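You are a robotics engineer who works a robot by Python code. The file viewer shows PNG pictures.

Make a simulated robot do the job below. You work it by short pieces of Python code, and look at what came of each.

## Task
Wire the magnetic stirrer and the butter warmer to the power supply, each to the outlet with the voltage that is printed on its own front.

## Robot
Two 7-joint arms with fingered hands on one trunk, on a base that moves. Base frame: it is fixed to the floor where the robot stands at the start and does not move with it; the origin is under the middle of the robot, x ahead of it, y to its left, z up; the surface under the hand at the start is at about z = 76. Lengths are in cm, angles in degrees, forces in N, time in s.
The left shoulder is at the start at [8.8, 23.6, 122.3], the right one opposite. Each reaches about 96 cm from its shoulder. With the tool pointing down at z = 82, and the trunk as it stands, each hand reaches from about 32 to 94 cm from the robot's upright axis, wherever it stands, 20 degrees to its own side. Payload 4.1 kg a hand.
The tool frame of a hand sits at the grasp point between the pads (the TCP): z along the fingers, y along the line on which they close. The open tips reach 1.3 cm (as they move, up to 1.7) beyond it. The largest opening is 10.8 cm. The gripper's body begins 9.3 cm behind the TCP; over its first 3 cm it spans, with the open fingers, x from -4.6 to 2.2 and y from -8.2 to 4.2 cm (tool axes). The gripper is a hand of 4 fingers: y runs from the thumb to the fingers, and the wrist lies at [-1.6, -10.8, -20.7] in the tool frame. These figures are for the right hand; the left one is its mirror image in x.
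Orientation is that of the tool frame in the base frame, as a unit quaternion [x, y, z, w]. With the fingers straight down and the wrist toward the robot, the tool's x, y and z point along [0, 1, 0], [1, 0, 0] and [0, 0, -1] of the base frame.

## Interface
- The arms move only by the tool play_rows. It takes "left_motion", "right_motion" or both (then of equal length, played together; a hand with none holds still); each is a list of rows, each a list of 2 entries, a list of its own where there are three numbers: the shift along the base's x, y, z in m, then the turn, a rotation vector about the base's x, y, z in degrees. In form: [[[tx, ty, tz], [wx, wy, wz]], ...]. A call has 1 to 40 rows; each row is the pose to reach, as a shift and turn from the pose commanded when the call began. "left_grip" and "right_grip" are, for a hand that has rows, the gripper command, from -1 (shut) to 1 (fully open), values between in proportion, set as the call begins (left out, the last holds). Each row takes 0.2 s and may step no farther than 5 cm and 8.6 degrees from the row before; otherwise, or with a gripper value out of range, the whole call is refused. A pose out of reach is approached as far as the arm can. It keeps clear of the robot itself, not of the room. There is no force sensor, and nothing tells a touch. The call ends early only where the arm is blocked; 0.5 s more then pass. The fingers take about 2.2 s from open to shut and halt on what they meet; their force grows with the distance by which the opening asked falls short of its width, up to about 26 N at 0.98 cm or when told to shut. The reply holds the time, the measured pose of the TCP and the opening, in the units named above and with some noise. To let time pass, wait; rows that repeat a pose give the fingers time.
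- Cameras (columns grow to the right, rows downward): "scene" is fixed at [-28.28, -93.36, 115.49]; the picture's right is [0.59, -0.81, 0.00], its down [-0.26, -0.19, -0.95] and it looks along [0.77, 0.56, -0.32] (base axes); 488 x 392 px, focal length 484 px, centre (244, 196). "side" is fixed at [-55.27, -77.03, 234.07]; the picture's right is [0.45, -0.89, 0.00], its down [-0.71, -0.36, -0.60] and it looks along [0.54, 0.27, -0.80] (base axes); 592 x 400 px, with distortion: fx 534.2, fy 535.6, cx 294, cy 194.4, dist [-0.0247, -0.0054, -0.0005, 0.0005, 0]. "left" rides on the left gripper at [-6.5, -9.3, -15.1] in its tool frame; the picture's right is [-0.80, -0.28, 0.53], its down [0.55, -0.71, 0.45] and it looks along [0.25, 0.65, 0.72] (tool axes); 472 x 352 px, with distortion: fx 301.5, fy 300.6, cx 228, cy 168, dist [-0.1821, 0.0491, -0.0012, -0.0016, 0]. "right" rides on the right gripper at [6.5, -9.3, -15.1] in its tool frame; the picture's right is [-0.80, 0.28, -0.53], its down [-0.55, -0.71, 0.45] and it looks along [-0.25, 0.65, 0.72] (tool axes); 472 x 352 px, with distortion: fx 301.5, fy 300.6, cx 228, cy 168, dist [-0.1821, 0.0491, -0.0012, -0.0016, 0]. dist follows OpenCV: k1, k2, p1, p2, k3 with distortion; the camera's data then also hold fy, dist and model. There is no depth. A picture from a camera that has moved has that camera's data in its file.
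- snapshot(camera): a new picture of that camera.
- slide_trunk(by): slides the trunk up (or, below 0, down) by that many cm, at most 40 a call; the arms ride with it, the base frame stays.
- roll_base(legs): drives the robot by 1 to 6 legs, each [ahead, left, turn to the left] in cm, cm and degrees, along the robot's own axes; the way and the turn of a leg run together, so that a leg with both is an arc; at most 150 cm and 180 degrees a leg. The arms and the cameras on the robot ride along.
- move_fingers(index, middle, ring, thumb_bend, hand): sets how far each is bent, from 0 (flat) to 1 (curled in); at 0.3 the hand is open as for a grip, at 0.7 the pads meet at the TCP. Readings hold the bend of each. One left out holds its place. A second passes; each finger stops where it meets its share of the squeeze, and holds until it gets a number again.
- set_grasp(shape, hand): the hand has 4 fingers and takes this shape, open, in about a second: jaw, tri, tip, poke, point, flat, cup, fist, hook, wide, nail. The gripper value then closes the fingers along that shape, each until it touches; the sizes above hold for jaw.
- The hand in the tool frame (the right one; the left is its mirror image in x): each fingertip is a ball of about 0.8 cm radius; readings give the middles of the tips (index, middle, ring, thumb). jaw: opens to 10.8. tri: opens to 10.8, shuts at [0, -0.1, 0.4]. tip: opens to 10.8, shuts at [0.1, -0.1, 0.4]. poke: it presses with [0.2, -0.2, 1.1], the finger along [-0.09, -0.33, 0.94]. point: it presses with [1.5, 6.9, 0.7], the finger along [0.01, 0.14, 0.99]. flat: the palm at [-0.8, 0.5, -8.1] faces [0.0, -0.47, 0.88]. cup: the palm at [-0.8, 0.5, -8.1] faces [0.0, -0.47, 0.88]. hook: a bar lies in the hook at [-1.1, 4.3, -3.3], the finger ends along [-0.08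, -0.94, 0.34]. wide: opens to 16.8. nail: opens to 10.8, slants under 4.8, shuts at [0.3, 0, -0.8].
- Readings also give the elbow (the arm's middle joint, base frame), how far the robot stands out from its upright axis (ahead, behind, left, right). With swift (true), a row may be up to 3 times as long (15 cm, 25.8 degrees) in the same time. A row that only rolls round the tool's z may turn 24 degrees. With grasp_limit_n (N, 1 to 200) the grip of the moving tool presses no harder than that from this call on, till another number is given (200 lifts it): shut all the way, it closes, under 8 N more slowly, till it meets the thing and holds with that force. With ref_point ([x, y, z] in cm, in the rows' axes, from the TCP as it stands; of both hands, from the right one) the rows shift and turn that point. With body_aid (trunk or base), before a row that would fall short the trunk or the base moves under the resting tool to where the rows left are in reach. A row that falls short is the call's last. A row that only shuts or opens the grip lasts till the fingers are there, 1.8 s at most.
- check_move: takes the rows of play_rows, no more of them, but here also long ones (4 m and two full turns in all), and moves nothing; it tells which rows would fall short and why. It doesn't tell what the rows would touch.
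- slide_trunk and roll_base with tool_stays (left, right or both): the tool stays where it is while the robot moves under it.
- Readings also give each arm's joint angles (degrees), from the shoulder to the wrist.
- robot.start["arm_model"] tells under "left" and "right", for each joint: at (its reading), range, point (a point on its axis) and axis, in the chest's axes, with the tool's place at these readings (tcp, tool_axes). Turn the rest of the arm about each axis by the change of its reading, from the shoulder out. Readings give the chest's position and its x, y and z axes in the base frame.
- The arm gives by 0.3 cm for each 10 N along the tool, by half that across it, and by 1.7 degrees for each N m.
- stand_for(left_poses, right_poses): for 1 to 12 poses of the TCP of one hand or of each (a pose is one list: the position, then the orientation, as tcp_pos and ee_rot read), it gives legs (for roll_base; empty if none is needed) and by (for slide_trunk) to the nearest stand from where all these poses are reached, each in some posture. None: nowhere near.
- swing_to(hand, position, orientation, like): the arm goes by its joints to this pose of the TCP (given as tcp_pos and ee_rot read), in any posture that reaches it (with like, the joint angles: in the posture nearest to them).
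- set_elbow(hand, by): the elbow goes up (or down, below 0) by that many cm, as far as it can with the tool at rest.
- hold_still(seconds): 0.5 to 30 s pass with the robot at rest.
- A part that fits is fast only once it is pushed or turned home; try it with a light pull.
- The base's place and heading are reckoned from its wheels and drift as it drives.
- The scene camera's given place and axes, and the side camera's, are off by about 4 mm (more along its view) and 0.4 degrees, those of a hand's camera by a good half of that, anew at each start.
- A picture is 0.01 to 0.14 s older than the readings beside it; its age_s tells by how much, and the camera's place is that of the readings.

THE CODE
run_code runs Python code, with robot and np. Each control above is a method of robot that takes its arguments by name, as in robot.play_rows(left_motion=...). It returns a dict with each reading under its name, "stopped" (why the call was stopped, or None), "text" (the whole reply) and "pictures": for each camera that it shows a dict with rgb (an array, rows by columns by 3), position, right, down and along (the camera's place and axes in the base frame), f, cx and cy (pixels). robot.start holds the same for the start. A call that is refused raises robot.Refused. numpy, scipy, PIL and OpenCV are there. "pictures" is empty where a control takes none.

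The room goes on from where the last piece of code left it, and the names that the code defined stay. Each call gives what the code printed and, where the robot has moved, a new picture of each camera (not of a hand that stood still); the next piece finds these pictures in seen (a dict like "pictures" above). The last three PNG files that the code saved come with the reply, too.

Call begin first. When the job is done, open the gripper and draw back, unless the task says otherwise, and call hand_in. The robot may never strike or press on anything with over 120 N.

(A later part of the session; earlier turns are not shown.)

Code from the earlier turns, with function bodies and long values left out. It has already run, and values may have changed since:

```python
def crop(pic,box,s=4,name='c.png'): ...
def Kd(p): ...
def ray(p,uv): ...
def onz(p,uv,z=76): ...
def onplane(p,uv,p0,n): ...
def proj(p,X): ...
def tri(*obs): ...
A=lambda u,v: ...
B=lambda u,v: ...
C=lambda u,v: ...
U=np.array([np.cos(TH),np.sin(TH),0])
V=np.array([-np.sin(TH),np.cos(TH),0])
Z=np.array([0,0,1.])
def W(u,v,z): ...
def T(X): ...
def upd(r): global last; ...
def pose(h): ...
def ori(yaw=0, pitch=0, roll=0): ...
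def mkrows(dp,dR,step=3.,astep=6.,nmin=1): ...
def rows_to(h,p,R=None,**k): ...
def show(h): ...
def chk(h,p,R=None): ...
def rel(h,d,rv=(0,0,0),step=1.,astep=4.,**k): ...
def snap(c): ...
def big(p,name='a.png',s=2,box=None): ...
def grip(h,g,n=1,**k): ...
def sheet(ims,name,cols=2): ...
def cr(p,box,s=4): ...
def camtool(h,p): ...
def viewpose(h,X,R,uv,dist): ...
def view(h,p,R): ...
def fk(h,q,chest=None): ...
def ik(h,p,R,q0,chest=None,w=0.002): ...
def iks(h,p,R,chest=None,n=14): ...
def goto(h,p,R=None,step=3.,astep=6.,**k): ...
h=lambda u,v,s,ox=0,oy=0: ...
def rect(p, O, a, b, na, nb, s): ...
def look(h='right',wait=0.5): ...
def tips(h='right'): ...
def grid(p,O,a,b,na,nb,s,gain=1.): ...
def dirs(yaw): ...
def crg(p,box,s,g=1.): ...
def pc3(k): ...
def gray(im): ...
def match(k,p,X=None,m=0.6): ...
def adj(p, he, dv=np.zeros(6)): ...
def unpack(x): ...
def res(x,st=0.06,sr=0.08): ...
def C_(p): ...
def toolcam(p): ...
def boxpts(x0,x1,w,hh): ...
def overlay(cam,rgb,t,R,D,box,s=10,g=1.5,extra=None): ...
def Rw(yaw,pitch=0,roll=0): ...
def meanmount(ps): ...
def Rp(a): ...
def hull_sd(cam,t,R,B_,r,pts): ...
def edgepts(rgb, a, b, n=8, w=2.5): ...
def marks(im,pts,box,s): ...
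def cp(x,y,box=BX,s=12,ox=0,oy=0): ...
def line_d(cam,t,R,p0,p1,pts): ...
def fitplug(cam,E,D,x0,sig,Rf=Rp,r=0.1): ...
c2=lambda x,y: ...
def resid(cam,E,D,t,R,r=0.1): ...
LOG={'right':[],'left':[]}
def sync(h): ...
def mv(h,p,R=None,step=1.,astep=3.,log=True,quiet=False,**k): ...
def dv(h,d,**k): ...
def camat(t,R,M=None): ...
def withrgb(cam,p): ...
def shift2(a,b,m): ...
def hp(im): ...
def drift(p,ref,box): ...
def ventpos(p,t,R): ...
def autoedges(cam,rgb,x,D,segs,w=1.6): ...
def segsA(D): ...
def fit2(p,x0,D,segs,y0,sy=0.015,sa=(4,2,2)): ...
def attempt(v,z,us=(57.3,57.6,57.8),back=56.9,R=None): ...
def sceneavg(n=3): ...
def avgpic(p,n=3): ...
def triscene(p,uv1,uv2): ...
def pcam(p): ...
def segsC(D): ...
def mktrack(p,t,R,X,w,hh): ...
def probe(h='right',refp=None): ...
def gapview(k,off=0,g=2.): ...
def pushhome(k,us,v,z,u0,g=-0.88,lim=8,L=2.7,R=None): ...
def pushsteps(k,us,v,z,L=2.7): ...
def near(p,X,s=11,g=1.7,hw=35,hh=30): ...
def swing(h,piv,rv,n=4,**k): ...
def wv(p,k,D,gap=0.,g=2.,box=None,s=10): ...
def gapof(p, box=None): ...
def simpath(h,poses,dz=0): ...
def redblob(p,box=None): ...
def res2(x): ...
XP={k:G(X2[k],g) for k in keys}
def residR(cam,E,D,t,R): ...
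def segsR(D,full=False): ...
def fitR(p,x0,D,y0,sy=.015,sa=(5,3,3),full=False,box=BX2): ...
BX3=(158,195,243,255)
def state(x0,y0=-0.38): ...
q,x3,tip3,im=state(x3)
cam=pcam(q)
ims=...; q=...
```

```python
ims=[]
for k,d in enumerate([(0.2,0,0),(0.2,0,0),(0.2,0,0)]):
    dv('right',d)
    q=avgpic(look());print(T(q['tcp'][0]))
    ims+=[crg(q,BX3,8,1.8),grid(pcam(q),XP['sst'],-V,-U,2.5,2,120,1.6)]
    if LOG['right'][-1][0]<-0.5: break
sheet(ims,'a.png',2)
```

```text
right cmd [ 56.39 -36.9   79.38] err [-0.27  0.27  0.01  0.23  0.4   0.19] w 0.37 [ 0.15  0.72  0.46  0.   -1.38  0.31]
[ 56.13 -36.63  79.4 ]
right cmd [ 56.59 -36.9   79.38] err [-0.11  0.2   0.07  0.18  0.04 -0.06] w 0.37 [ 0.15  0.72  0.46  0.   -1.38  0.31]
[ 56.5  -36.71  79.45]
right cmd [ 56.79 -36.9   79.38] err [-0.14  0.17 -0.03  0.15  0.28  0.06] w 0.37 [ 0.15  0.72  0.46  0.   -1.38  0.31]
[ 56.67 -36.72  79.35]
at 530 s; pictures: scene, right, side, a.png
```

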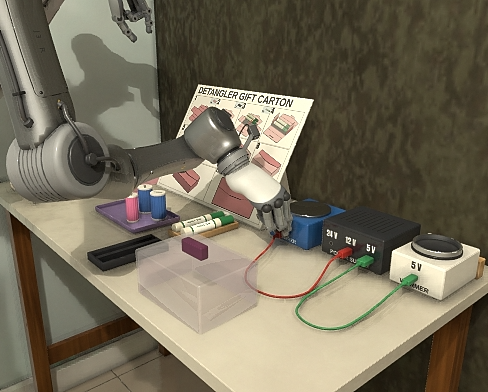

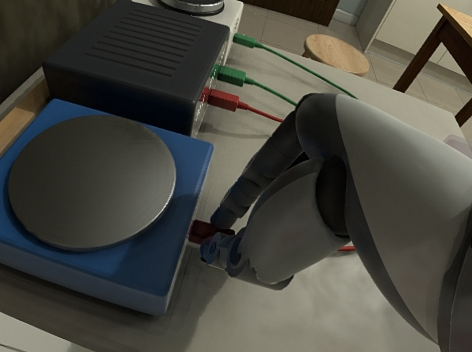

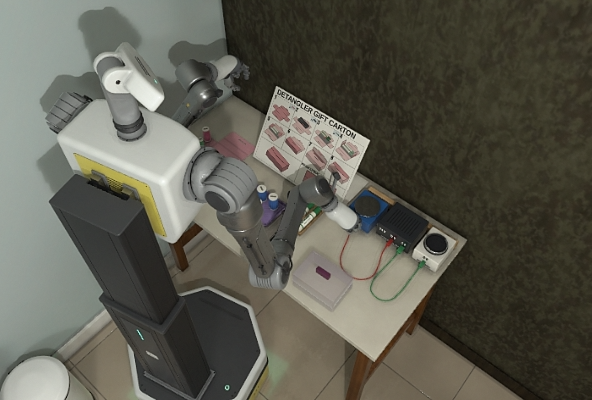

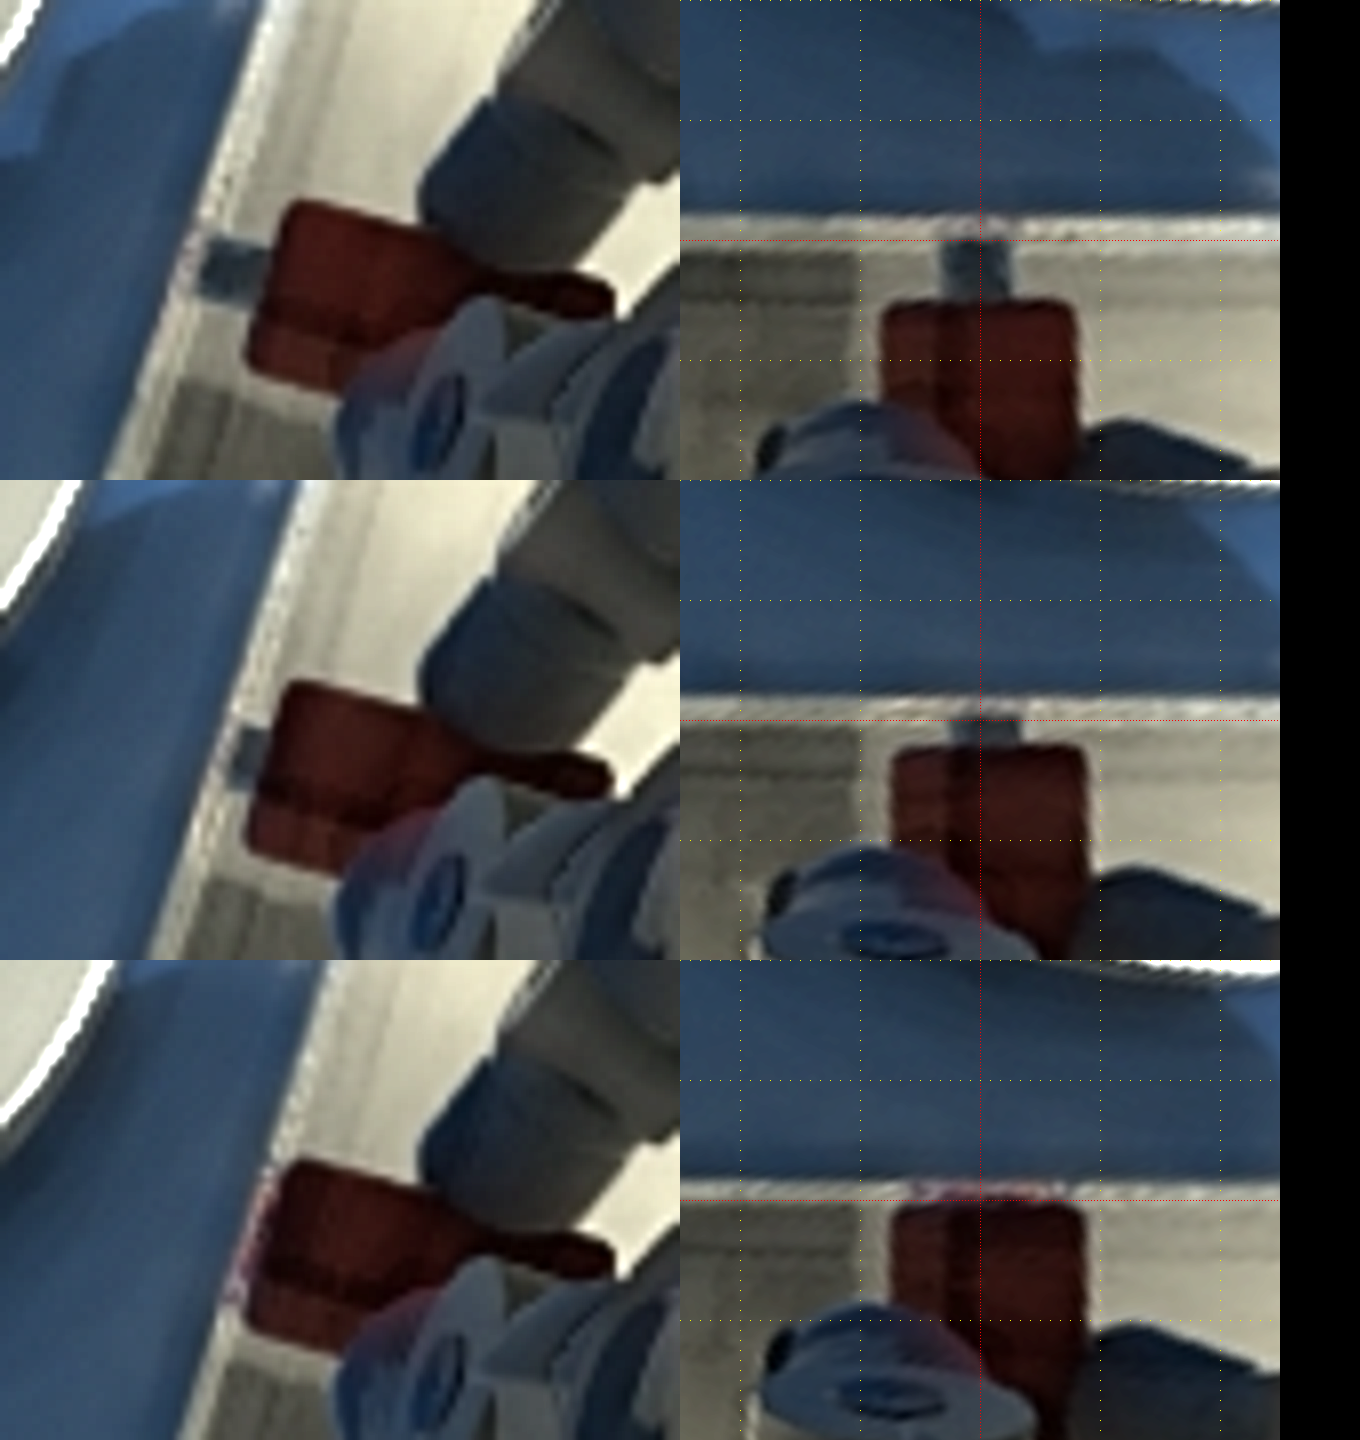

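```python
ims=[]
for k,d in enumerate([(0.2,0,0),(0.17,0,0)]):
    dv('right',d)
    q=avgpic(look());print(T(q['tcp'][0]))
    ims+=[crg(q,BX3,8,1.8),grid(pcam(q),XP['sst'],-V,-U,2.5,2,120,1.6)]
    if LOG['right'][-1][0]<-0.42: break
sheet(ims,'a.png',2)
```

```text
right cmd [ 56.99 -36.9   79.38] err [-0.24  0.17  0.03  0.15  0.28  0.06] w 0.37 [ 0.15  0.72  0.46  0.   -1.38  0.31]
[ 56.75 -36.74  79.42]
right cmd [ 57.16 -36.9   79.38] err [-0.44  0.15  0.18  0.27  0.18  0.08] w 0.37 [ 0.15  0.72  0.46  0.   -1.38  0.31]
[ 56.71 -36.75  79.56]
at 532 s; pictures: scene, side, a.png
```

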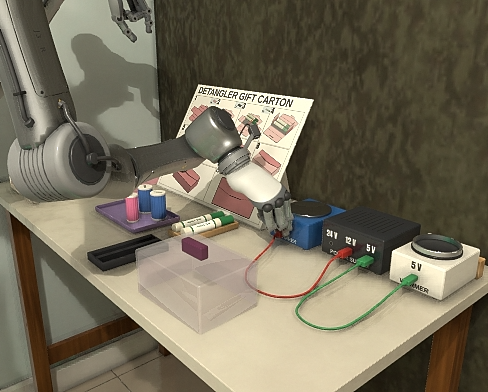

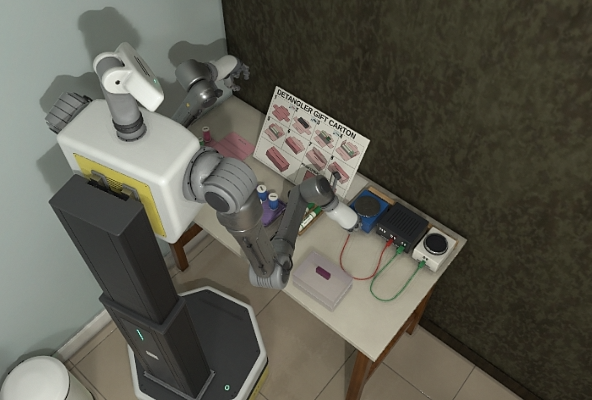

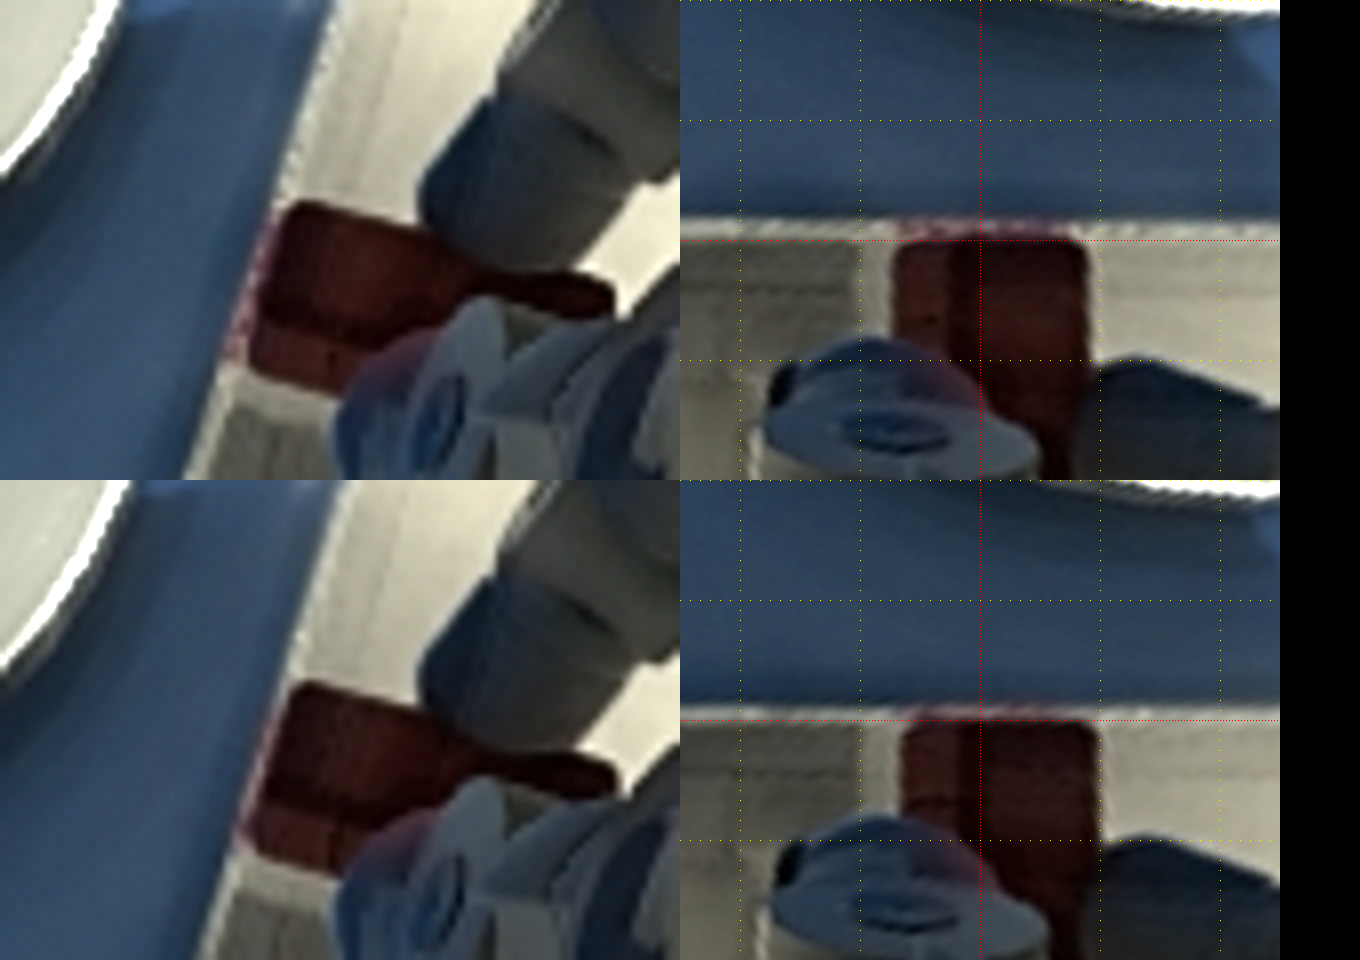

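```python
ims=[]
for k,d in enumerate([(-0.46,0,0),(-0.22,0,0)]):
    dv('right',d)
    q=avgpic(look());print(T(q['tcp'][0]))
    ims+=[crg(q,BX3,8,1.8),grid(pcam(q),XP['sst'],-V,-U,2.5,2,120,1.6)]
sheet(ims,'a.png',2)
```

```text
right cmd [ 56.7  -36.9   79.38] err [-0.04  0.17  0.17  0.22  0.17  0.31] w 0.37 [ 0.15  0.72  0.46  0.   -1.38  0.31]
[ 56.78 -36.68  79.58]
right cmd [ 56.48 -36.9   79.38] err [ 0.25  0.22  0.15  0.39 -0.06  0.09] w 0.37 [ 0.15  0.72  0.46  0.   -1.38  0.31]
[ 56.72 -36.67  79.54]
at 534 s; pictures: scene, side, a.png
```

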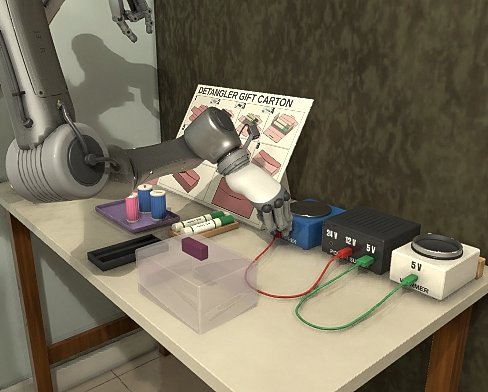

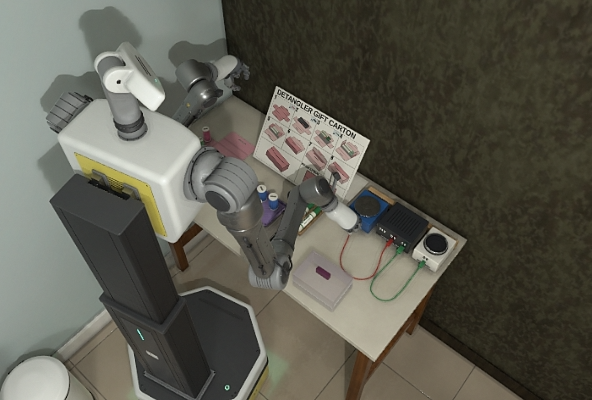

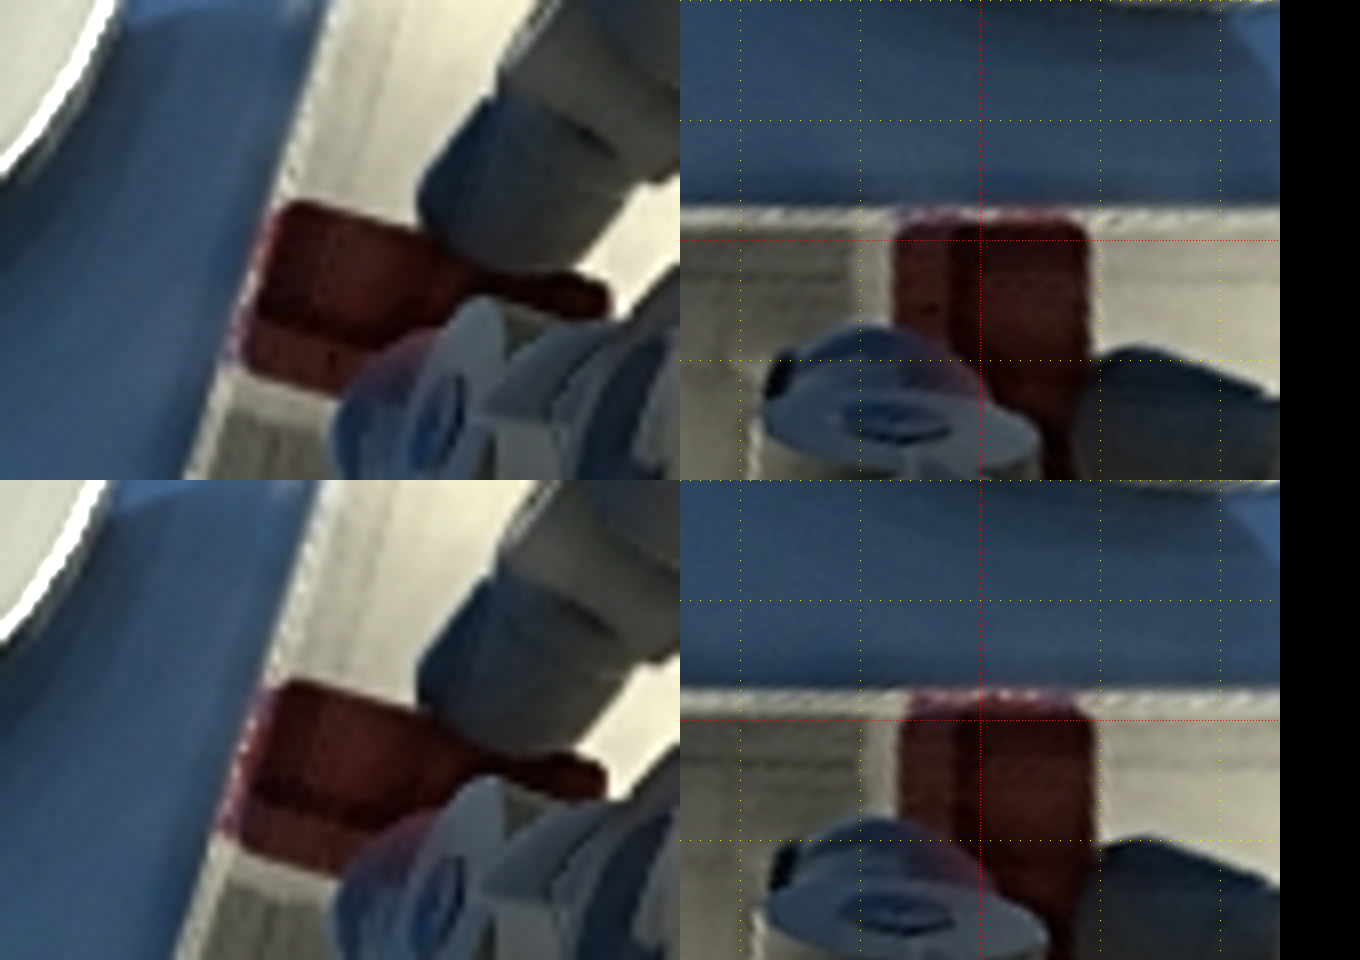

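```python
dv('right',(0.6,0,0))
dv('right',(-0.36,0.05,0.05))
grip('right',-0.4,3,grasp_limit_n=10)
i7,p7=gapview('sst')
print(tips())
dv('right',(-0.8,0,1.0),step=.5)
dv('right',(-0.7,0,4))
i8,p8=gapview('sst')
sheet(i7+i8,'a.png',2)
```

```text
right cmd [ 57.08 -36.9   79.38] err [-0.28  0.23  0.16  0.27  0.18  0.08] w 0.37 [ 0.15  0.72  0.46  0.   -1.38  0.31]
right cmd [ 56.72 -36.85  79.43] err [0.05 0.2  0.11 0.16 0.03 0.05] w 0.37 [ 0.15  0.72  0.46  0.   -1.38  0.31]
right w 3.11 [[-0.06, 2.39, 0.47], [-0.91, -0.57, -5.23], [-2.67, -0.73, -6.01], [-0.22, -2.55, 0.37]] [0.57, 0.94, 0.95, 0.59]
[[ 56.58 -38.96  79.08]
 [ 54.08 -35.96  83.95]
 [ 52.14 -35.37  84.19]
 [ 56.9  -34.03  79.13]]
right cmd [ 55.92 -36.85  80.43] err [ 0.2   0.15 -0.02  0.16  0.03  0.05] w 3.11 [-0.06  2.39  0.47 -0.22 -2.55  0.37]
right cmd [ 55.22 -36.85  84.43] err [ 0.25  0.3   0.01  0.19 -0.08 -0.06] w 3.11 [-0.06  2.39  0.47 -0.22 -2.55  0.37]
at 541 s; pictures: scene, right, side, a.png
```

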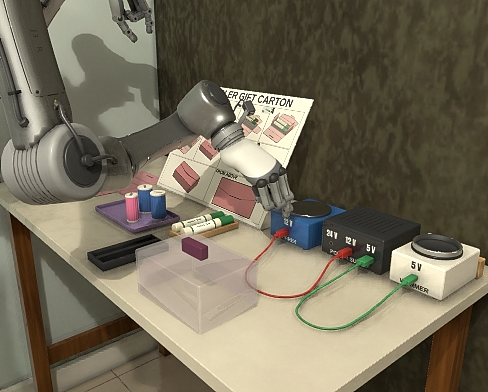

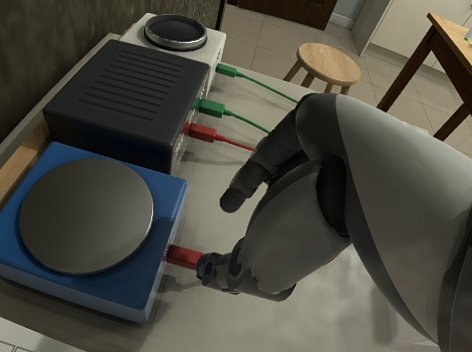

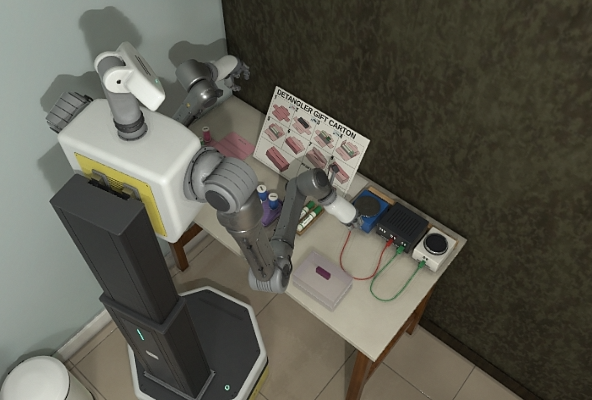

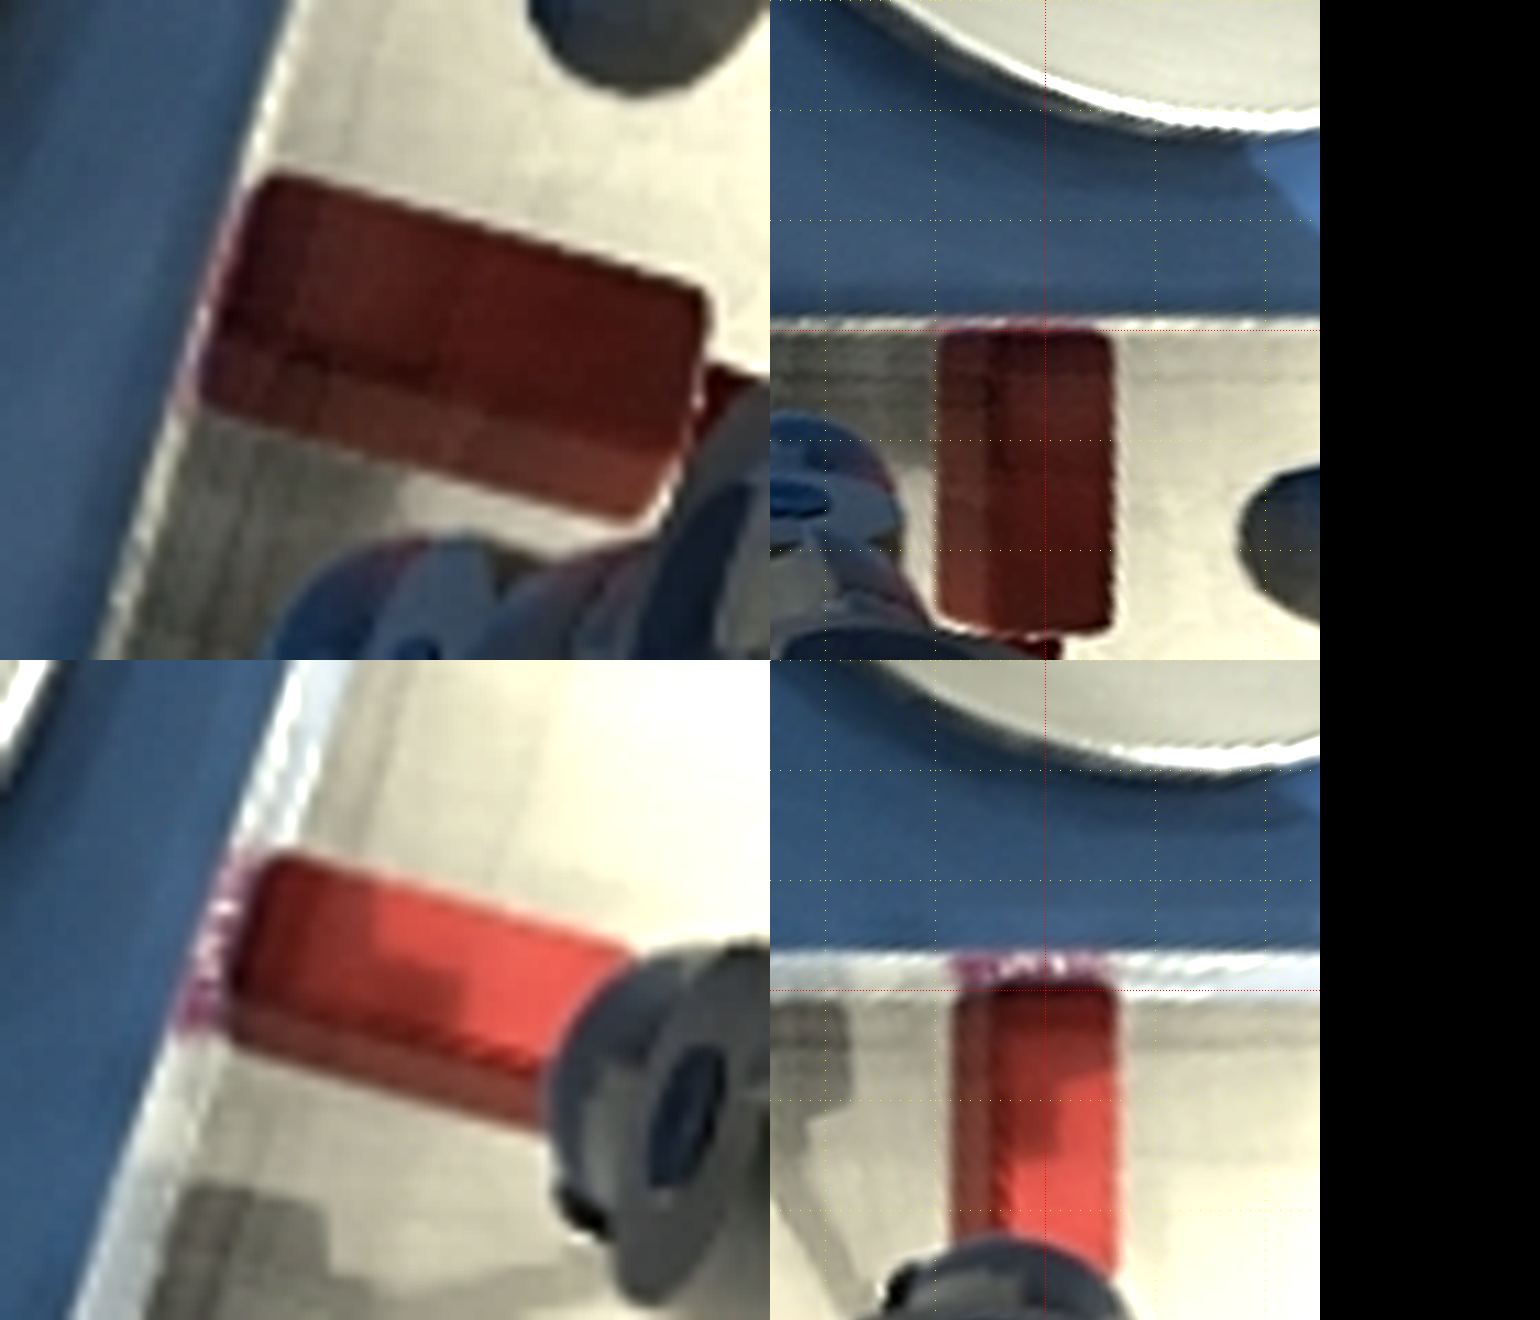

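```python
mv('right',W(55,-38,87),ori(-90,21),step=1.5)
ims=[]
mv('right',W(57.3,-55,87),ori(-90,21),step=2)
q=avgpic(look());cam=pcam(q)
for k in ('s12','sA'): ims.append(grid(cam,XP[k]+Z*.35,-V,-U,2.5,3.6,100,1.5))
mv('right',W(57.3,-66,87),ori(-90,21),step=2)
q2=avgpic(look());cam=pcam(q2)
ims.append(grid(cam,XP['sC']+Z*.3,-V,-U,2.5,3.6,100,1.3))
sheet(ims,'a.png',3)
sheet([crg(q,(0,0,472,352),2,1.3),crg(q2,(0,0,472,352),2,1.3)],'b.png',2)
```

```text
right cmd [ 55. -38.  87.] err [ 0.09  0.26 -0.07  0.2   0.03 -0.04] w 3.11 [-0.06  2.39  0.47 -0.22 -2.55  0.37]
right cmd [ 57.3 -55.   87. ] err [ 0.06  0.06 -0.01  0.44  0.06 -0.11] w 3.11 [-0.06  2.39  0.47 -0.22 -2.55  0.37]
right cmd [ 57.3 -66.   87. ] err [ 0.06  0.16  0.02  0.45 -0.05 -0.11] w 3.09 [-0.06  2.39  0.47 -0.22 -2.55  0.37]
at 546 s; pictures: scene, right, side, a.png, b.png
```

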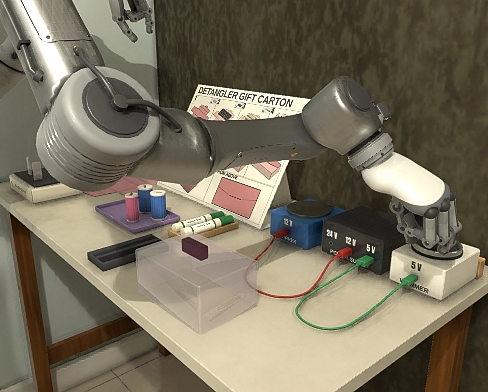

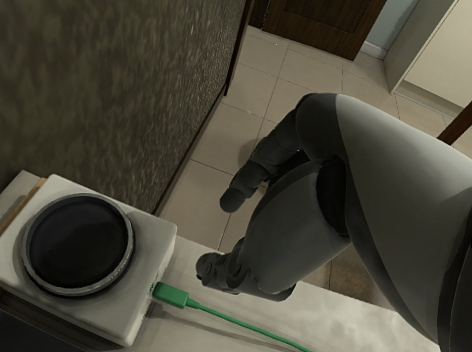

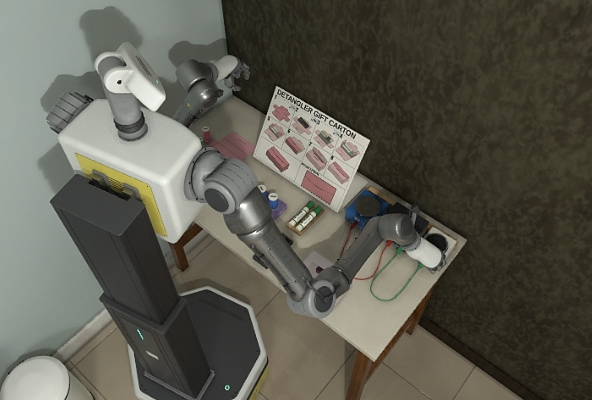

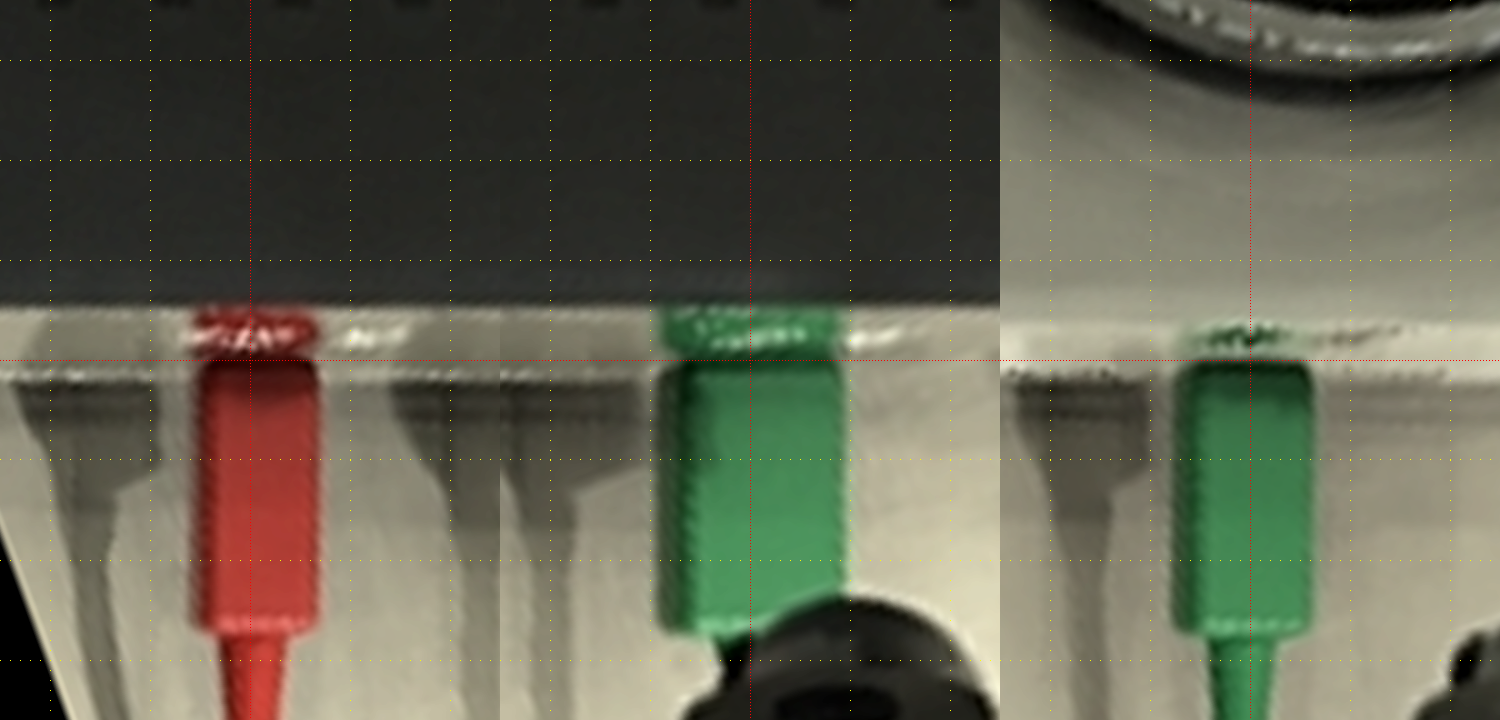

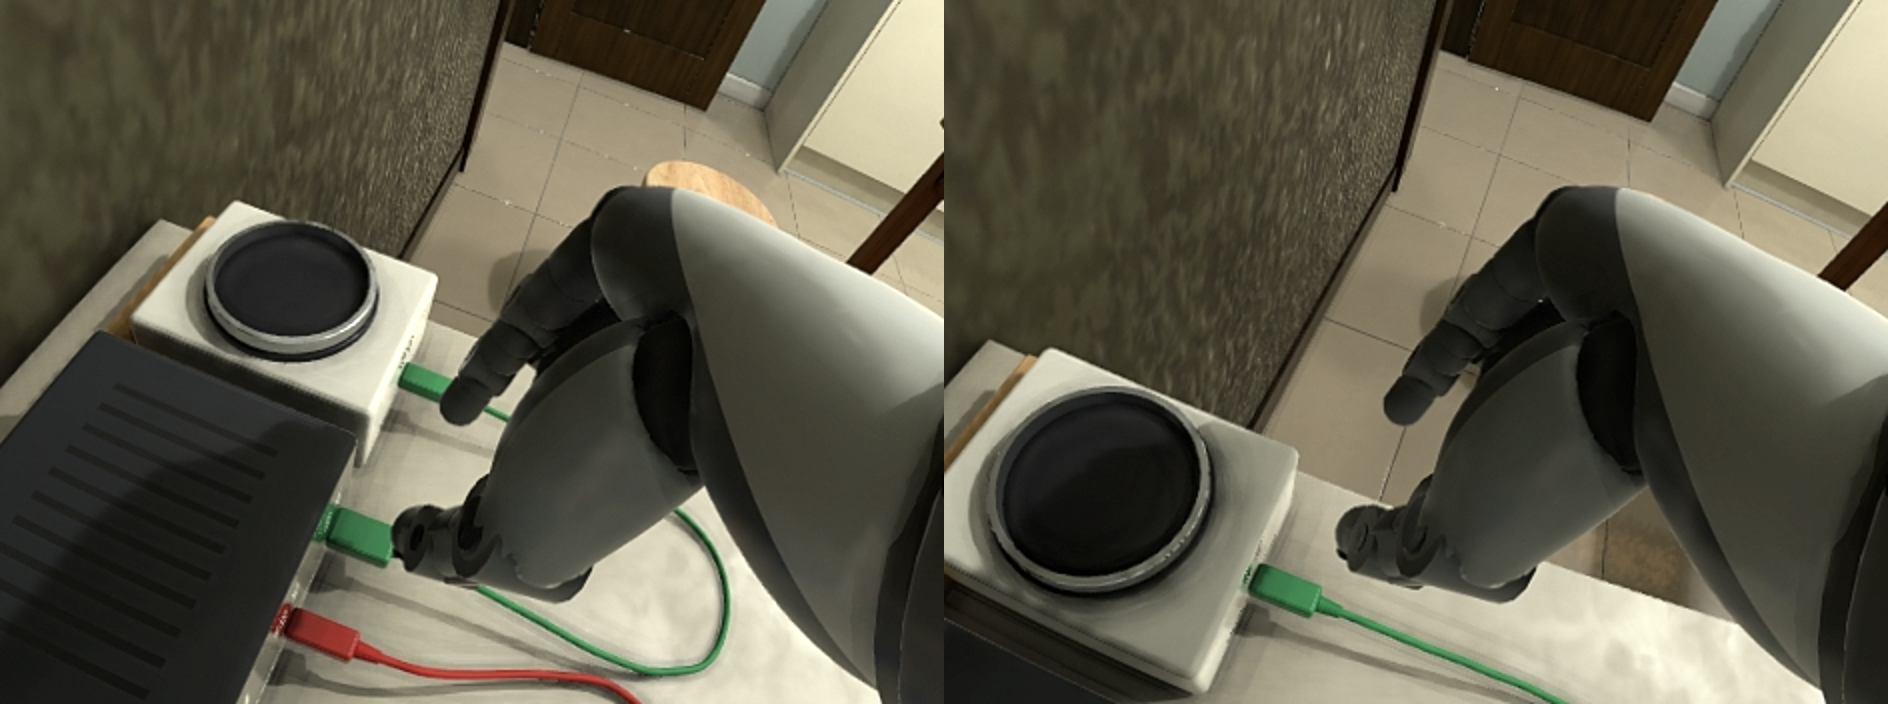

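```python
mv('right',W(54,-64,96),ori(-80,18),step=2)
chk('right',W(47,-62,106),ori(-50,10))
mv('right',W(47,-62,106),ori(-50,10),step=2,astep=5)
grip('right',1,3,grasp_limit_n=200)
show('left');print(tips('left'))
grip('left',1,3)
upd(robot.hold_still(seconds=3))
show('right');show('left')
s0=robot.start['pictures']
sheet([cr(s0['scene'],(0,0,488,392),2),cr({'rgb':sceneavg()},(0,0,488,392),2)],'a.png')
sheet([cr(s0['side'],(150,60,480,370),3),cr(snap('side'),(150,60,480,370),3)],'b.png')
crg({'rgb':sceneavg()},(235,190,488,340),6,1.1).save('c.png')
```

```text
right cmd [ 54. -64.  96.] err [ 0.11  0.14  0.04  0.25  0.09 -0.09] w 3.09 [-0.06  2.39  0.47 -0.22 -2.55  0.37]
every row is in reach
right fingertips at the last pose, as now bent (base frame): [[32.9, -73.1, 105.5], [30.0, -71.4, 110.8], [28.1, -72.1, 111.4], [30.5, -68.8, 105.6]]
right cmd [ 47. -62. 106.] err [ 0.05  0.21 -0.06  0.29 -0.14 -0.06] w 3.09 [-0.06  2.39  0.47 -0.22 -2.55  0.37]
right w 10.45 [[-0.02, 6.18, 0.34], [-0.9, -0.35, -5.07], [-2.67, -0.73, -6.01], [-0.7, -6.12, 0.22]] [0.3, 0.93, 0.95, 0.33]
left T [ 56.77  13.33 116.01] base [ 58.31   0.22 116.01] w 2.76 j [24.9, 3.4, -30.7, 127.6, -10.8, -89.3, 24.9] elbow [ 19.62  23.32 103.5 ] t 552.2
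[[ 59.    13.34 116.5 ]
 [ 54.19  14.26 120.44]
 [ 53.5   15.93 121.17]
 [ 54.86  13.43 114.71]]
left w 10.08 [[-0.02, 6.11, 0.27], [0.94, -0.44, -5.1], [2.62, -0.75, -6.05], [0.71, -6.12, 0.15]] [0.31, 0.93, 0.95, 0.32]
right T [ 47.06 -61.79 105.94] base [ 31.95 -70.79 105.94] w 10.45 j [-37.1, 53.1, 28.2, 128.8, 30.1, -76.7, 75.2] elbow [  2.63 -60.22 119.8 ] t 561.5
left T [ 56.75  13.45 115.98] base [ 58.32   0.34 115.98] w 10.08 j [24.8, 3.5, -30.6, 127.8, -10.7, -89.4, 24.8] elbow [ 19.62  23.32 103.5 ] t 561.5
at 564 s; pictures: scene, right, left, side, a.png, b.png, c.png
```

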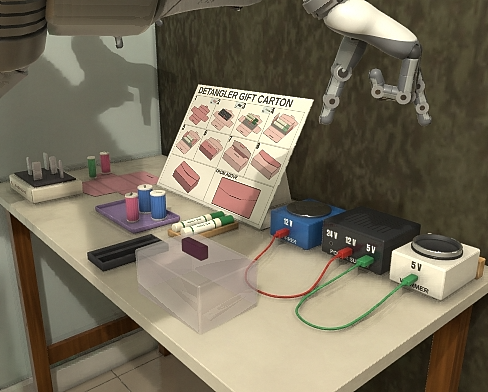

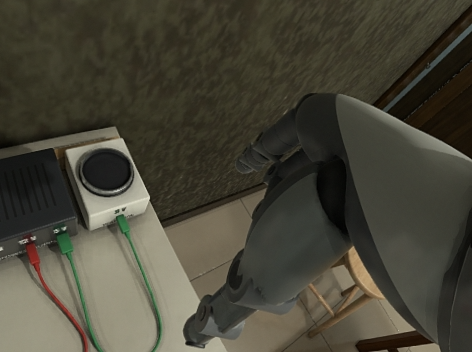

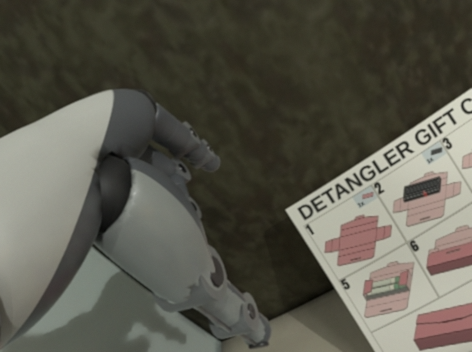

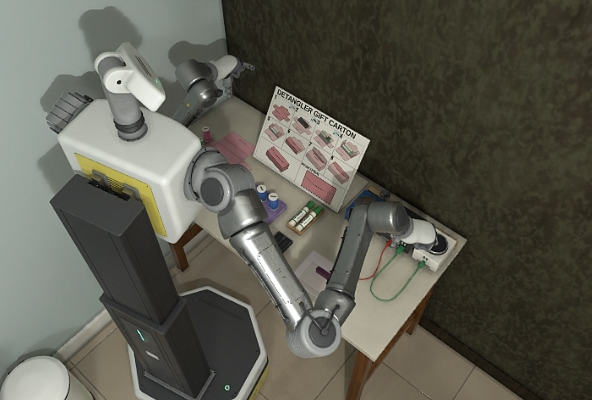

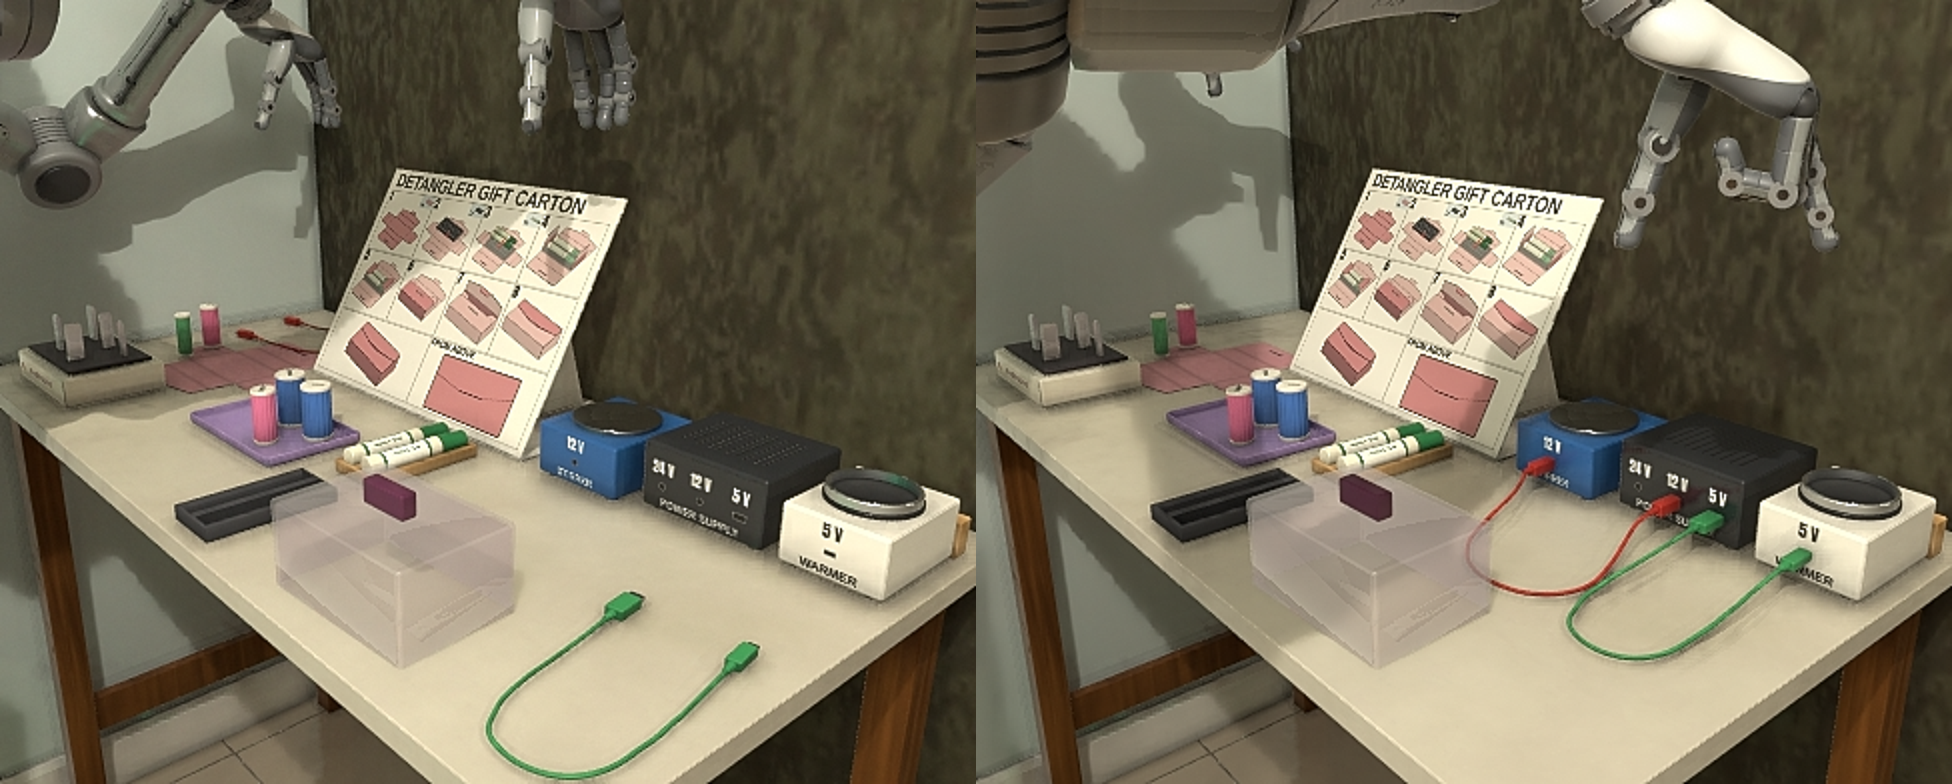

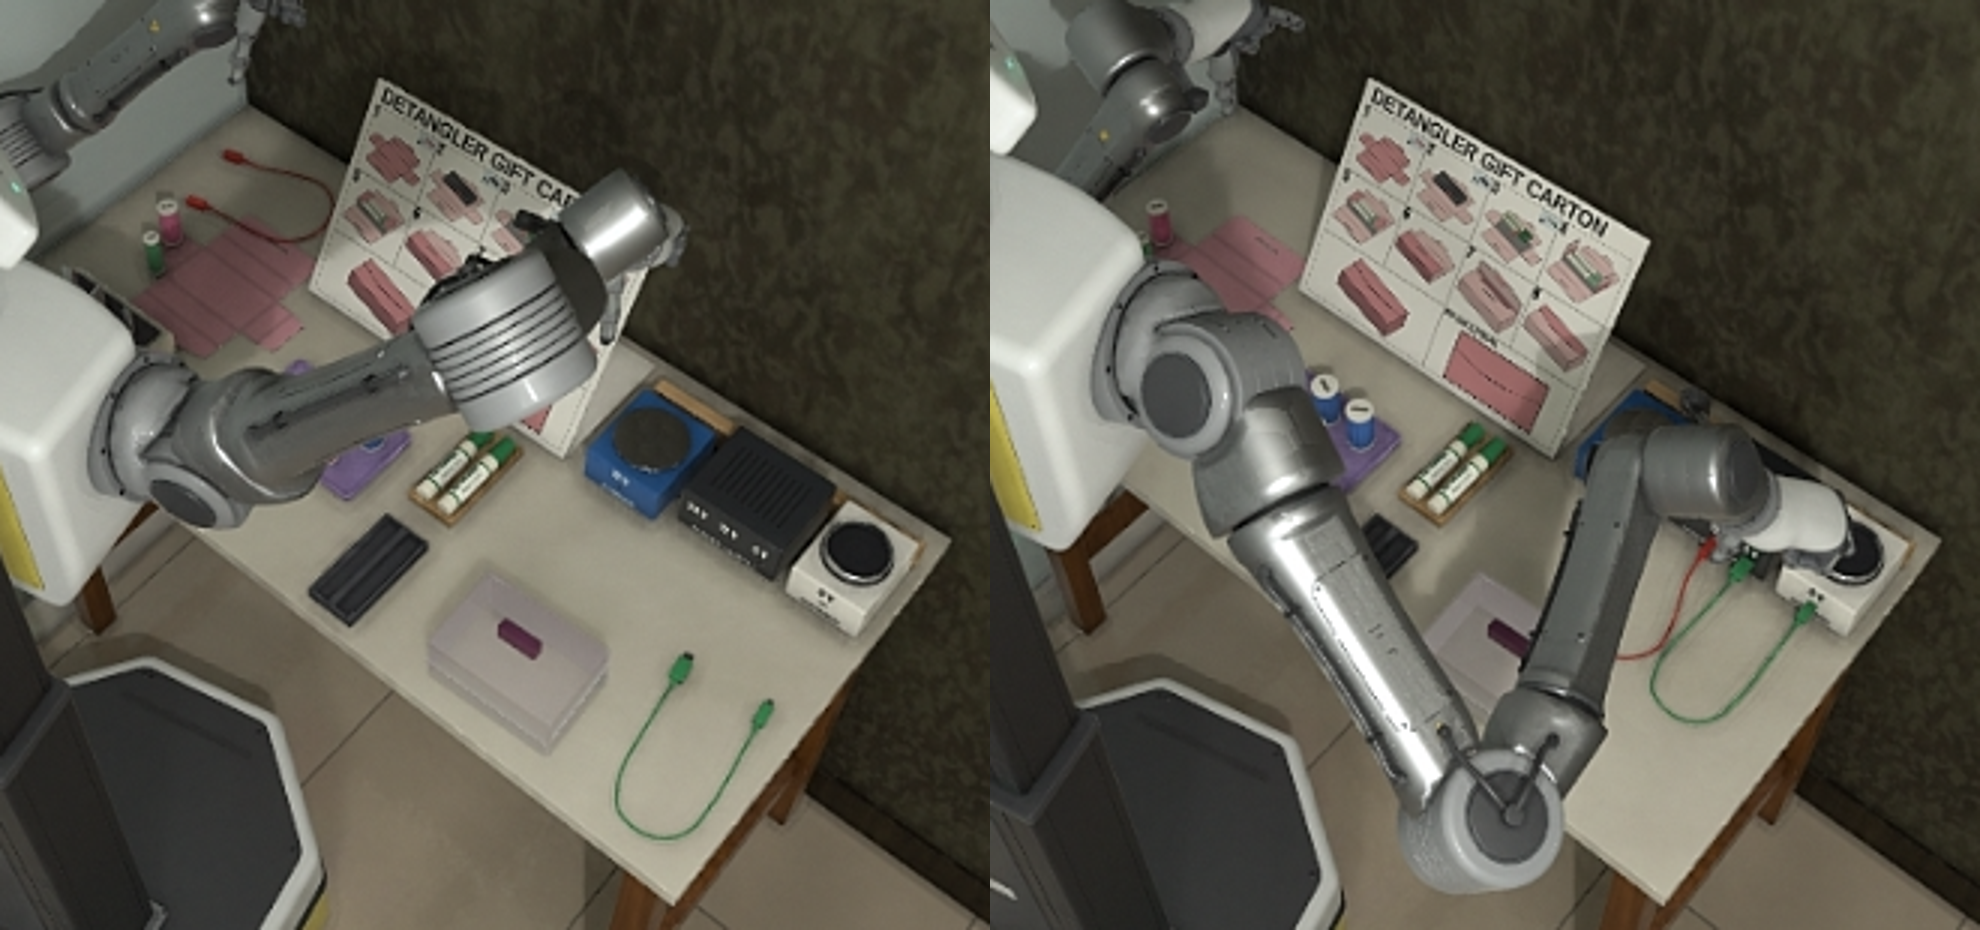

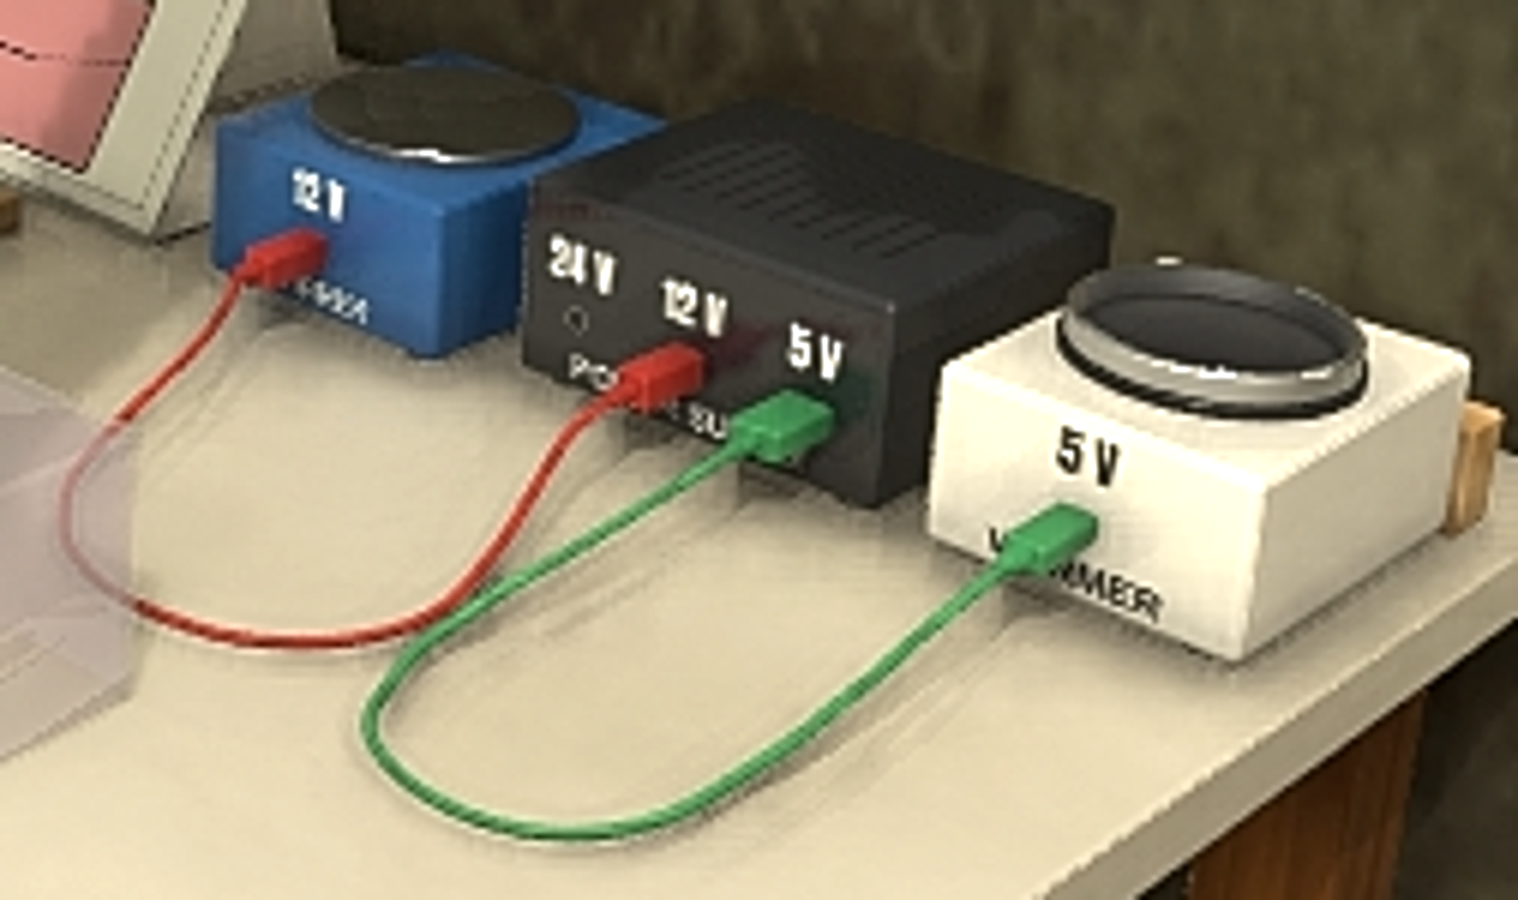

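Request:
hand_in()

```text
Handed in.
```

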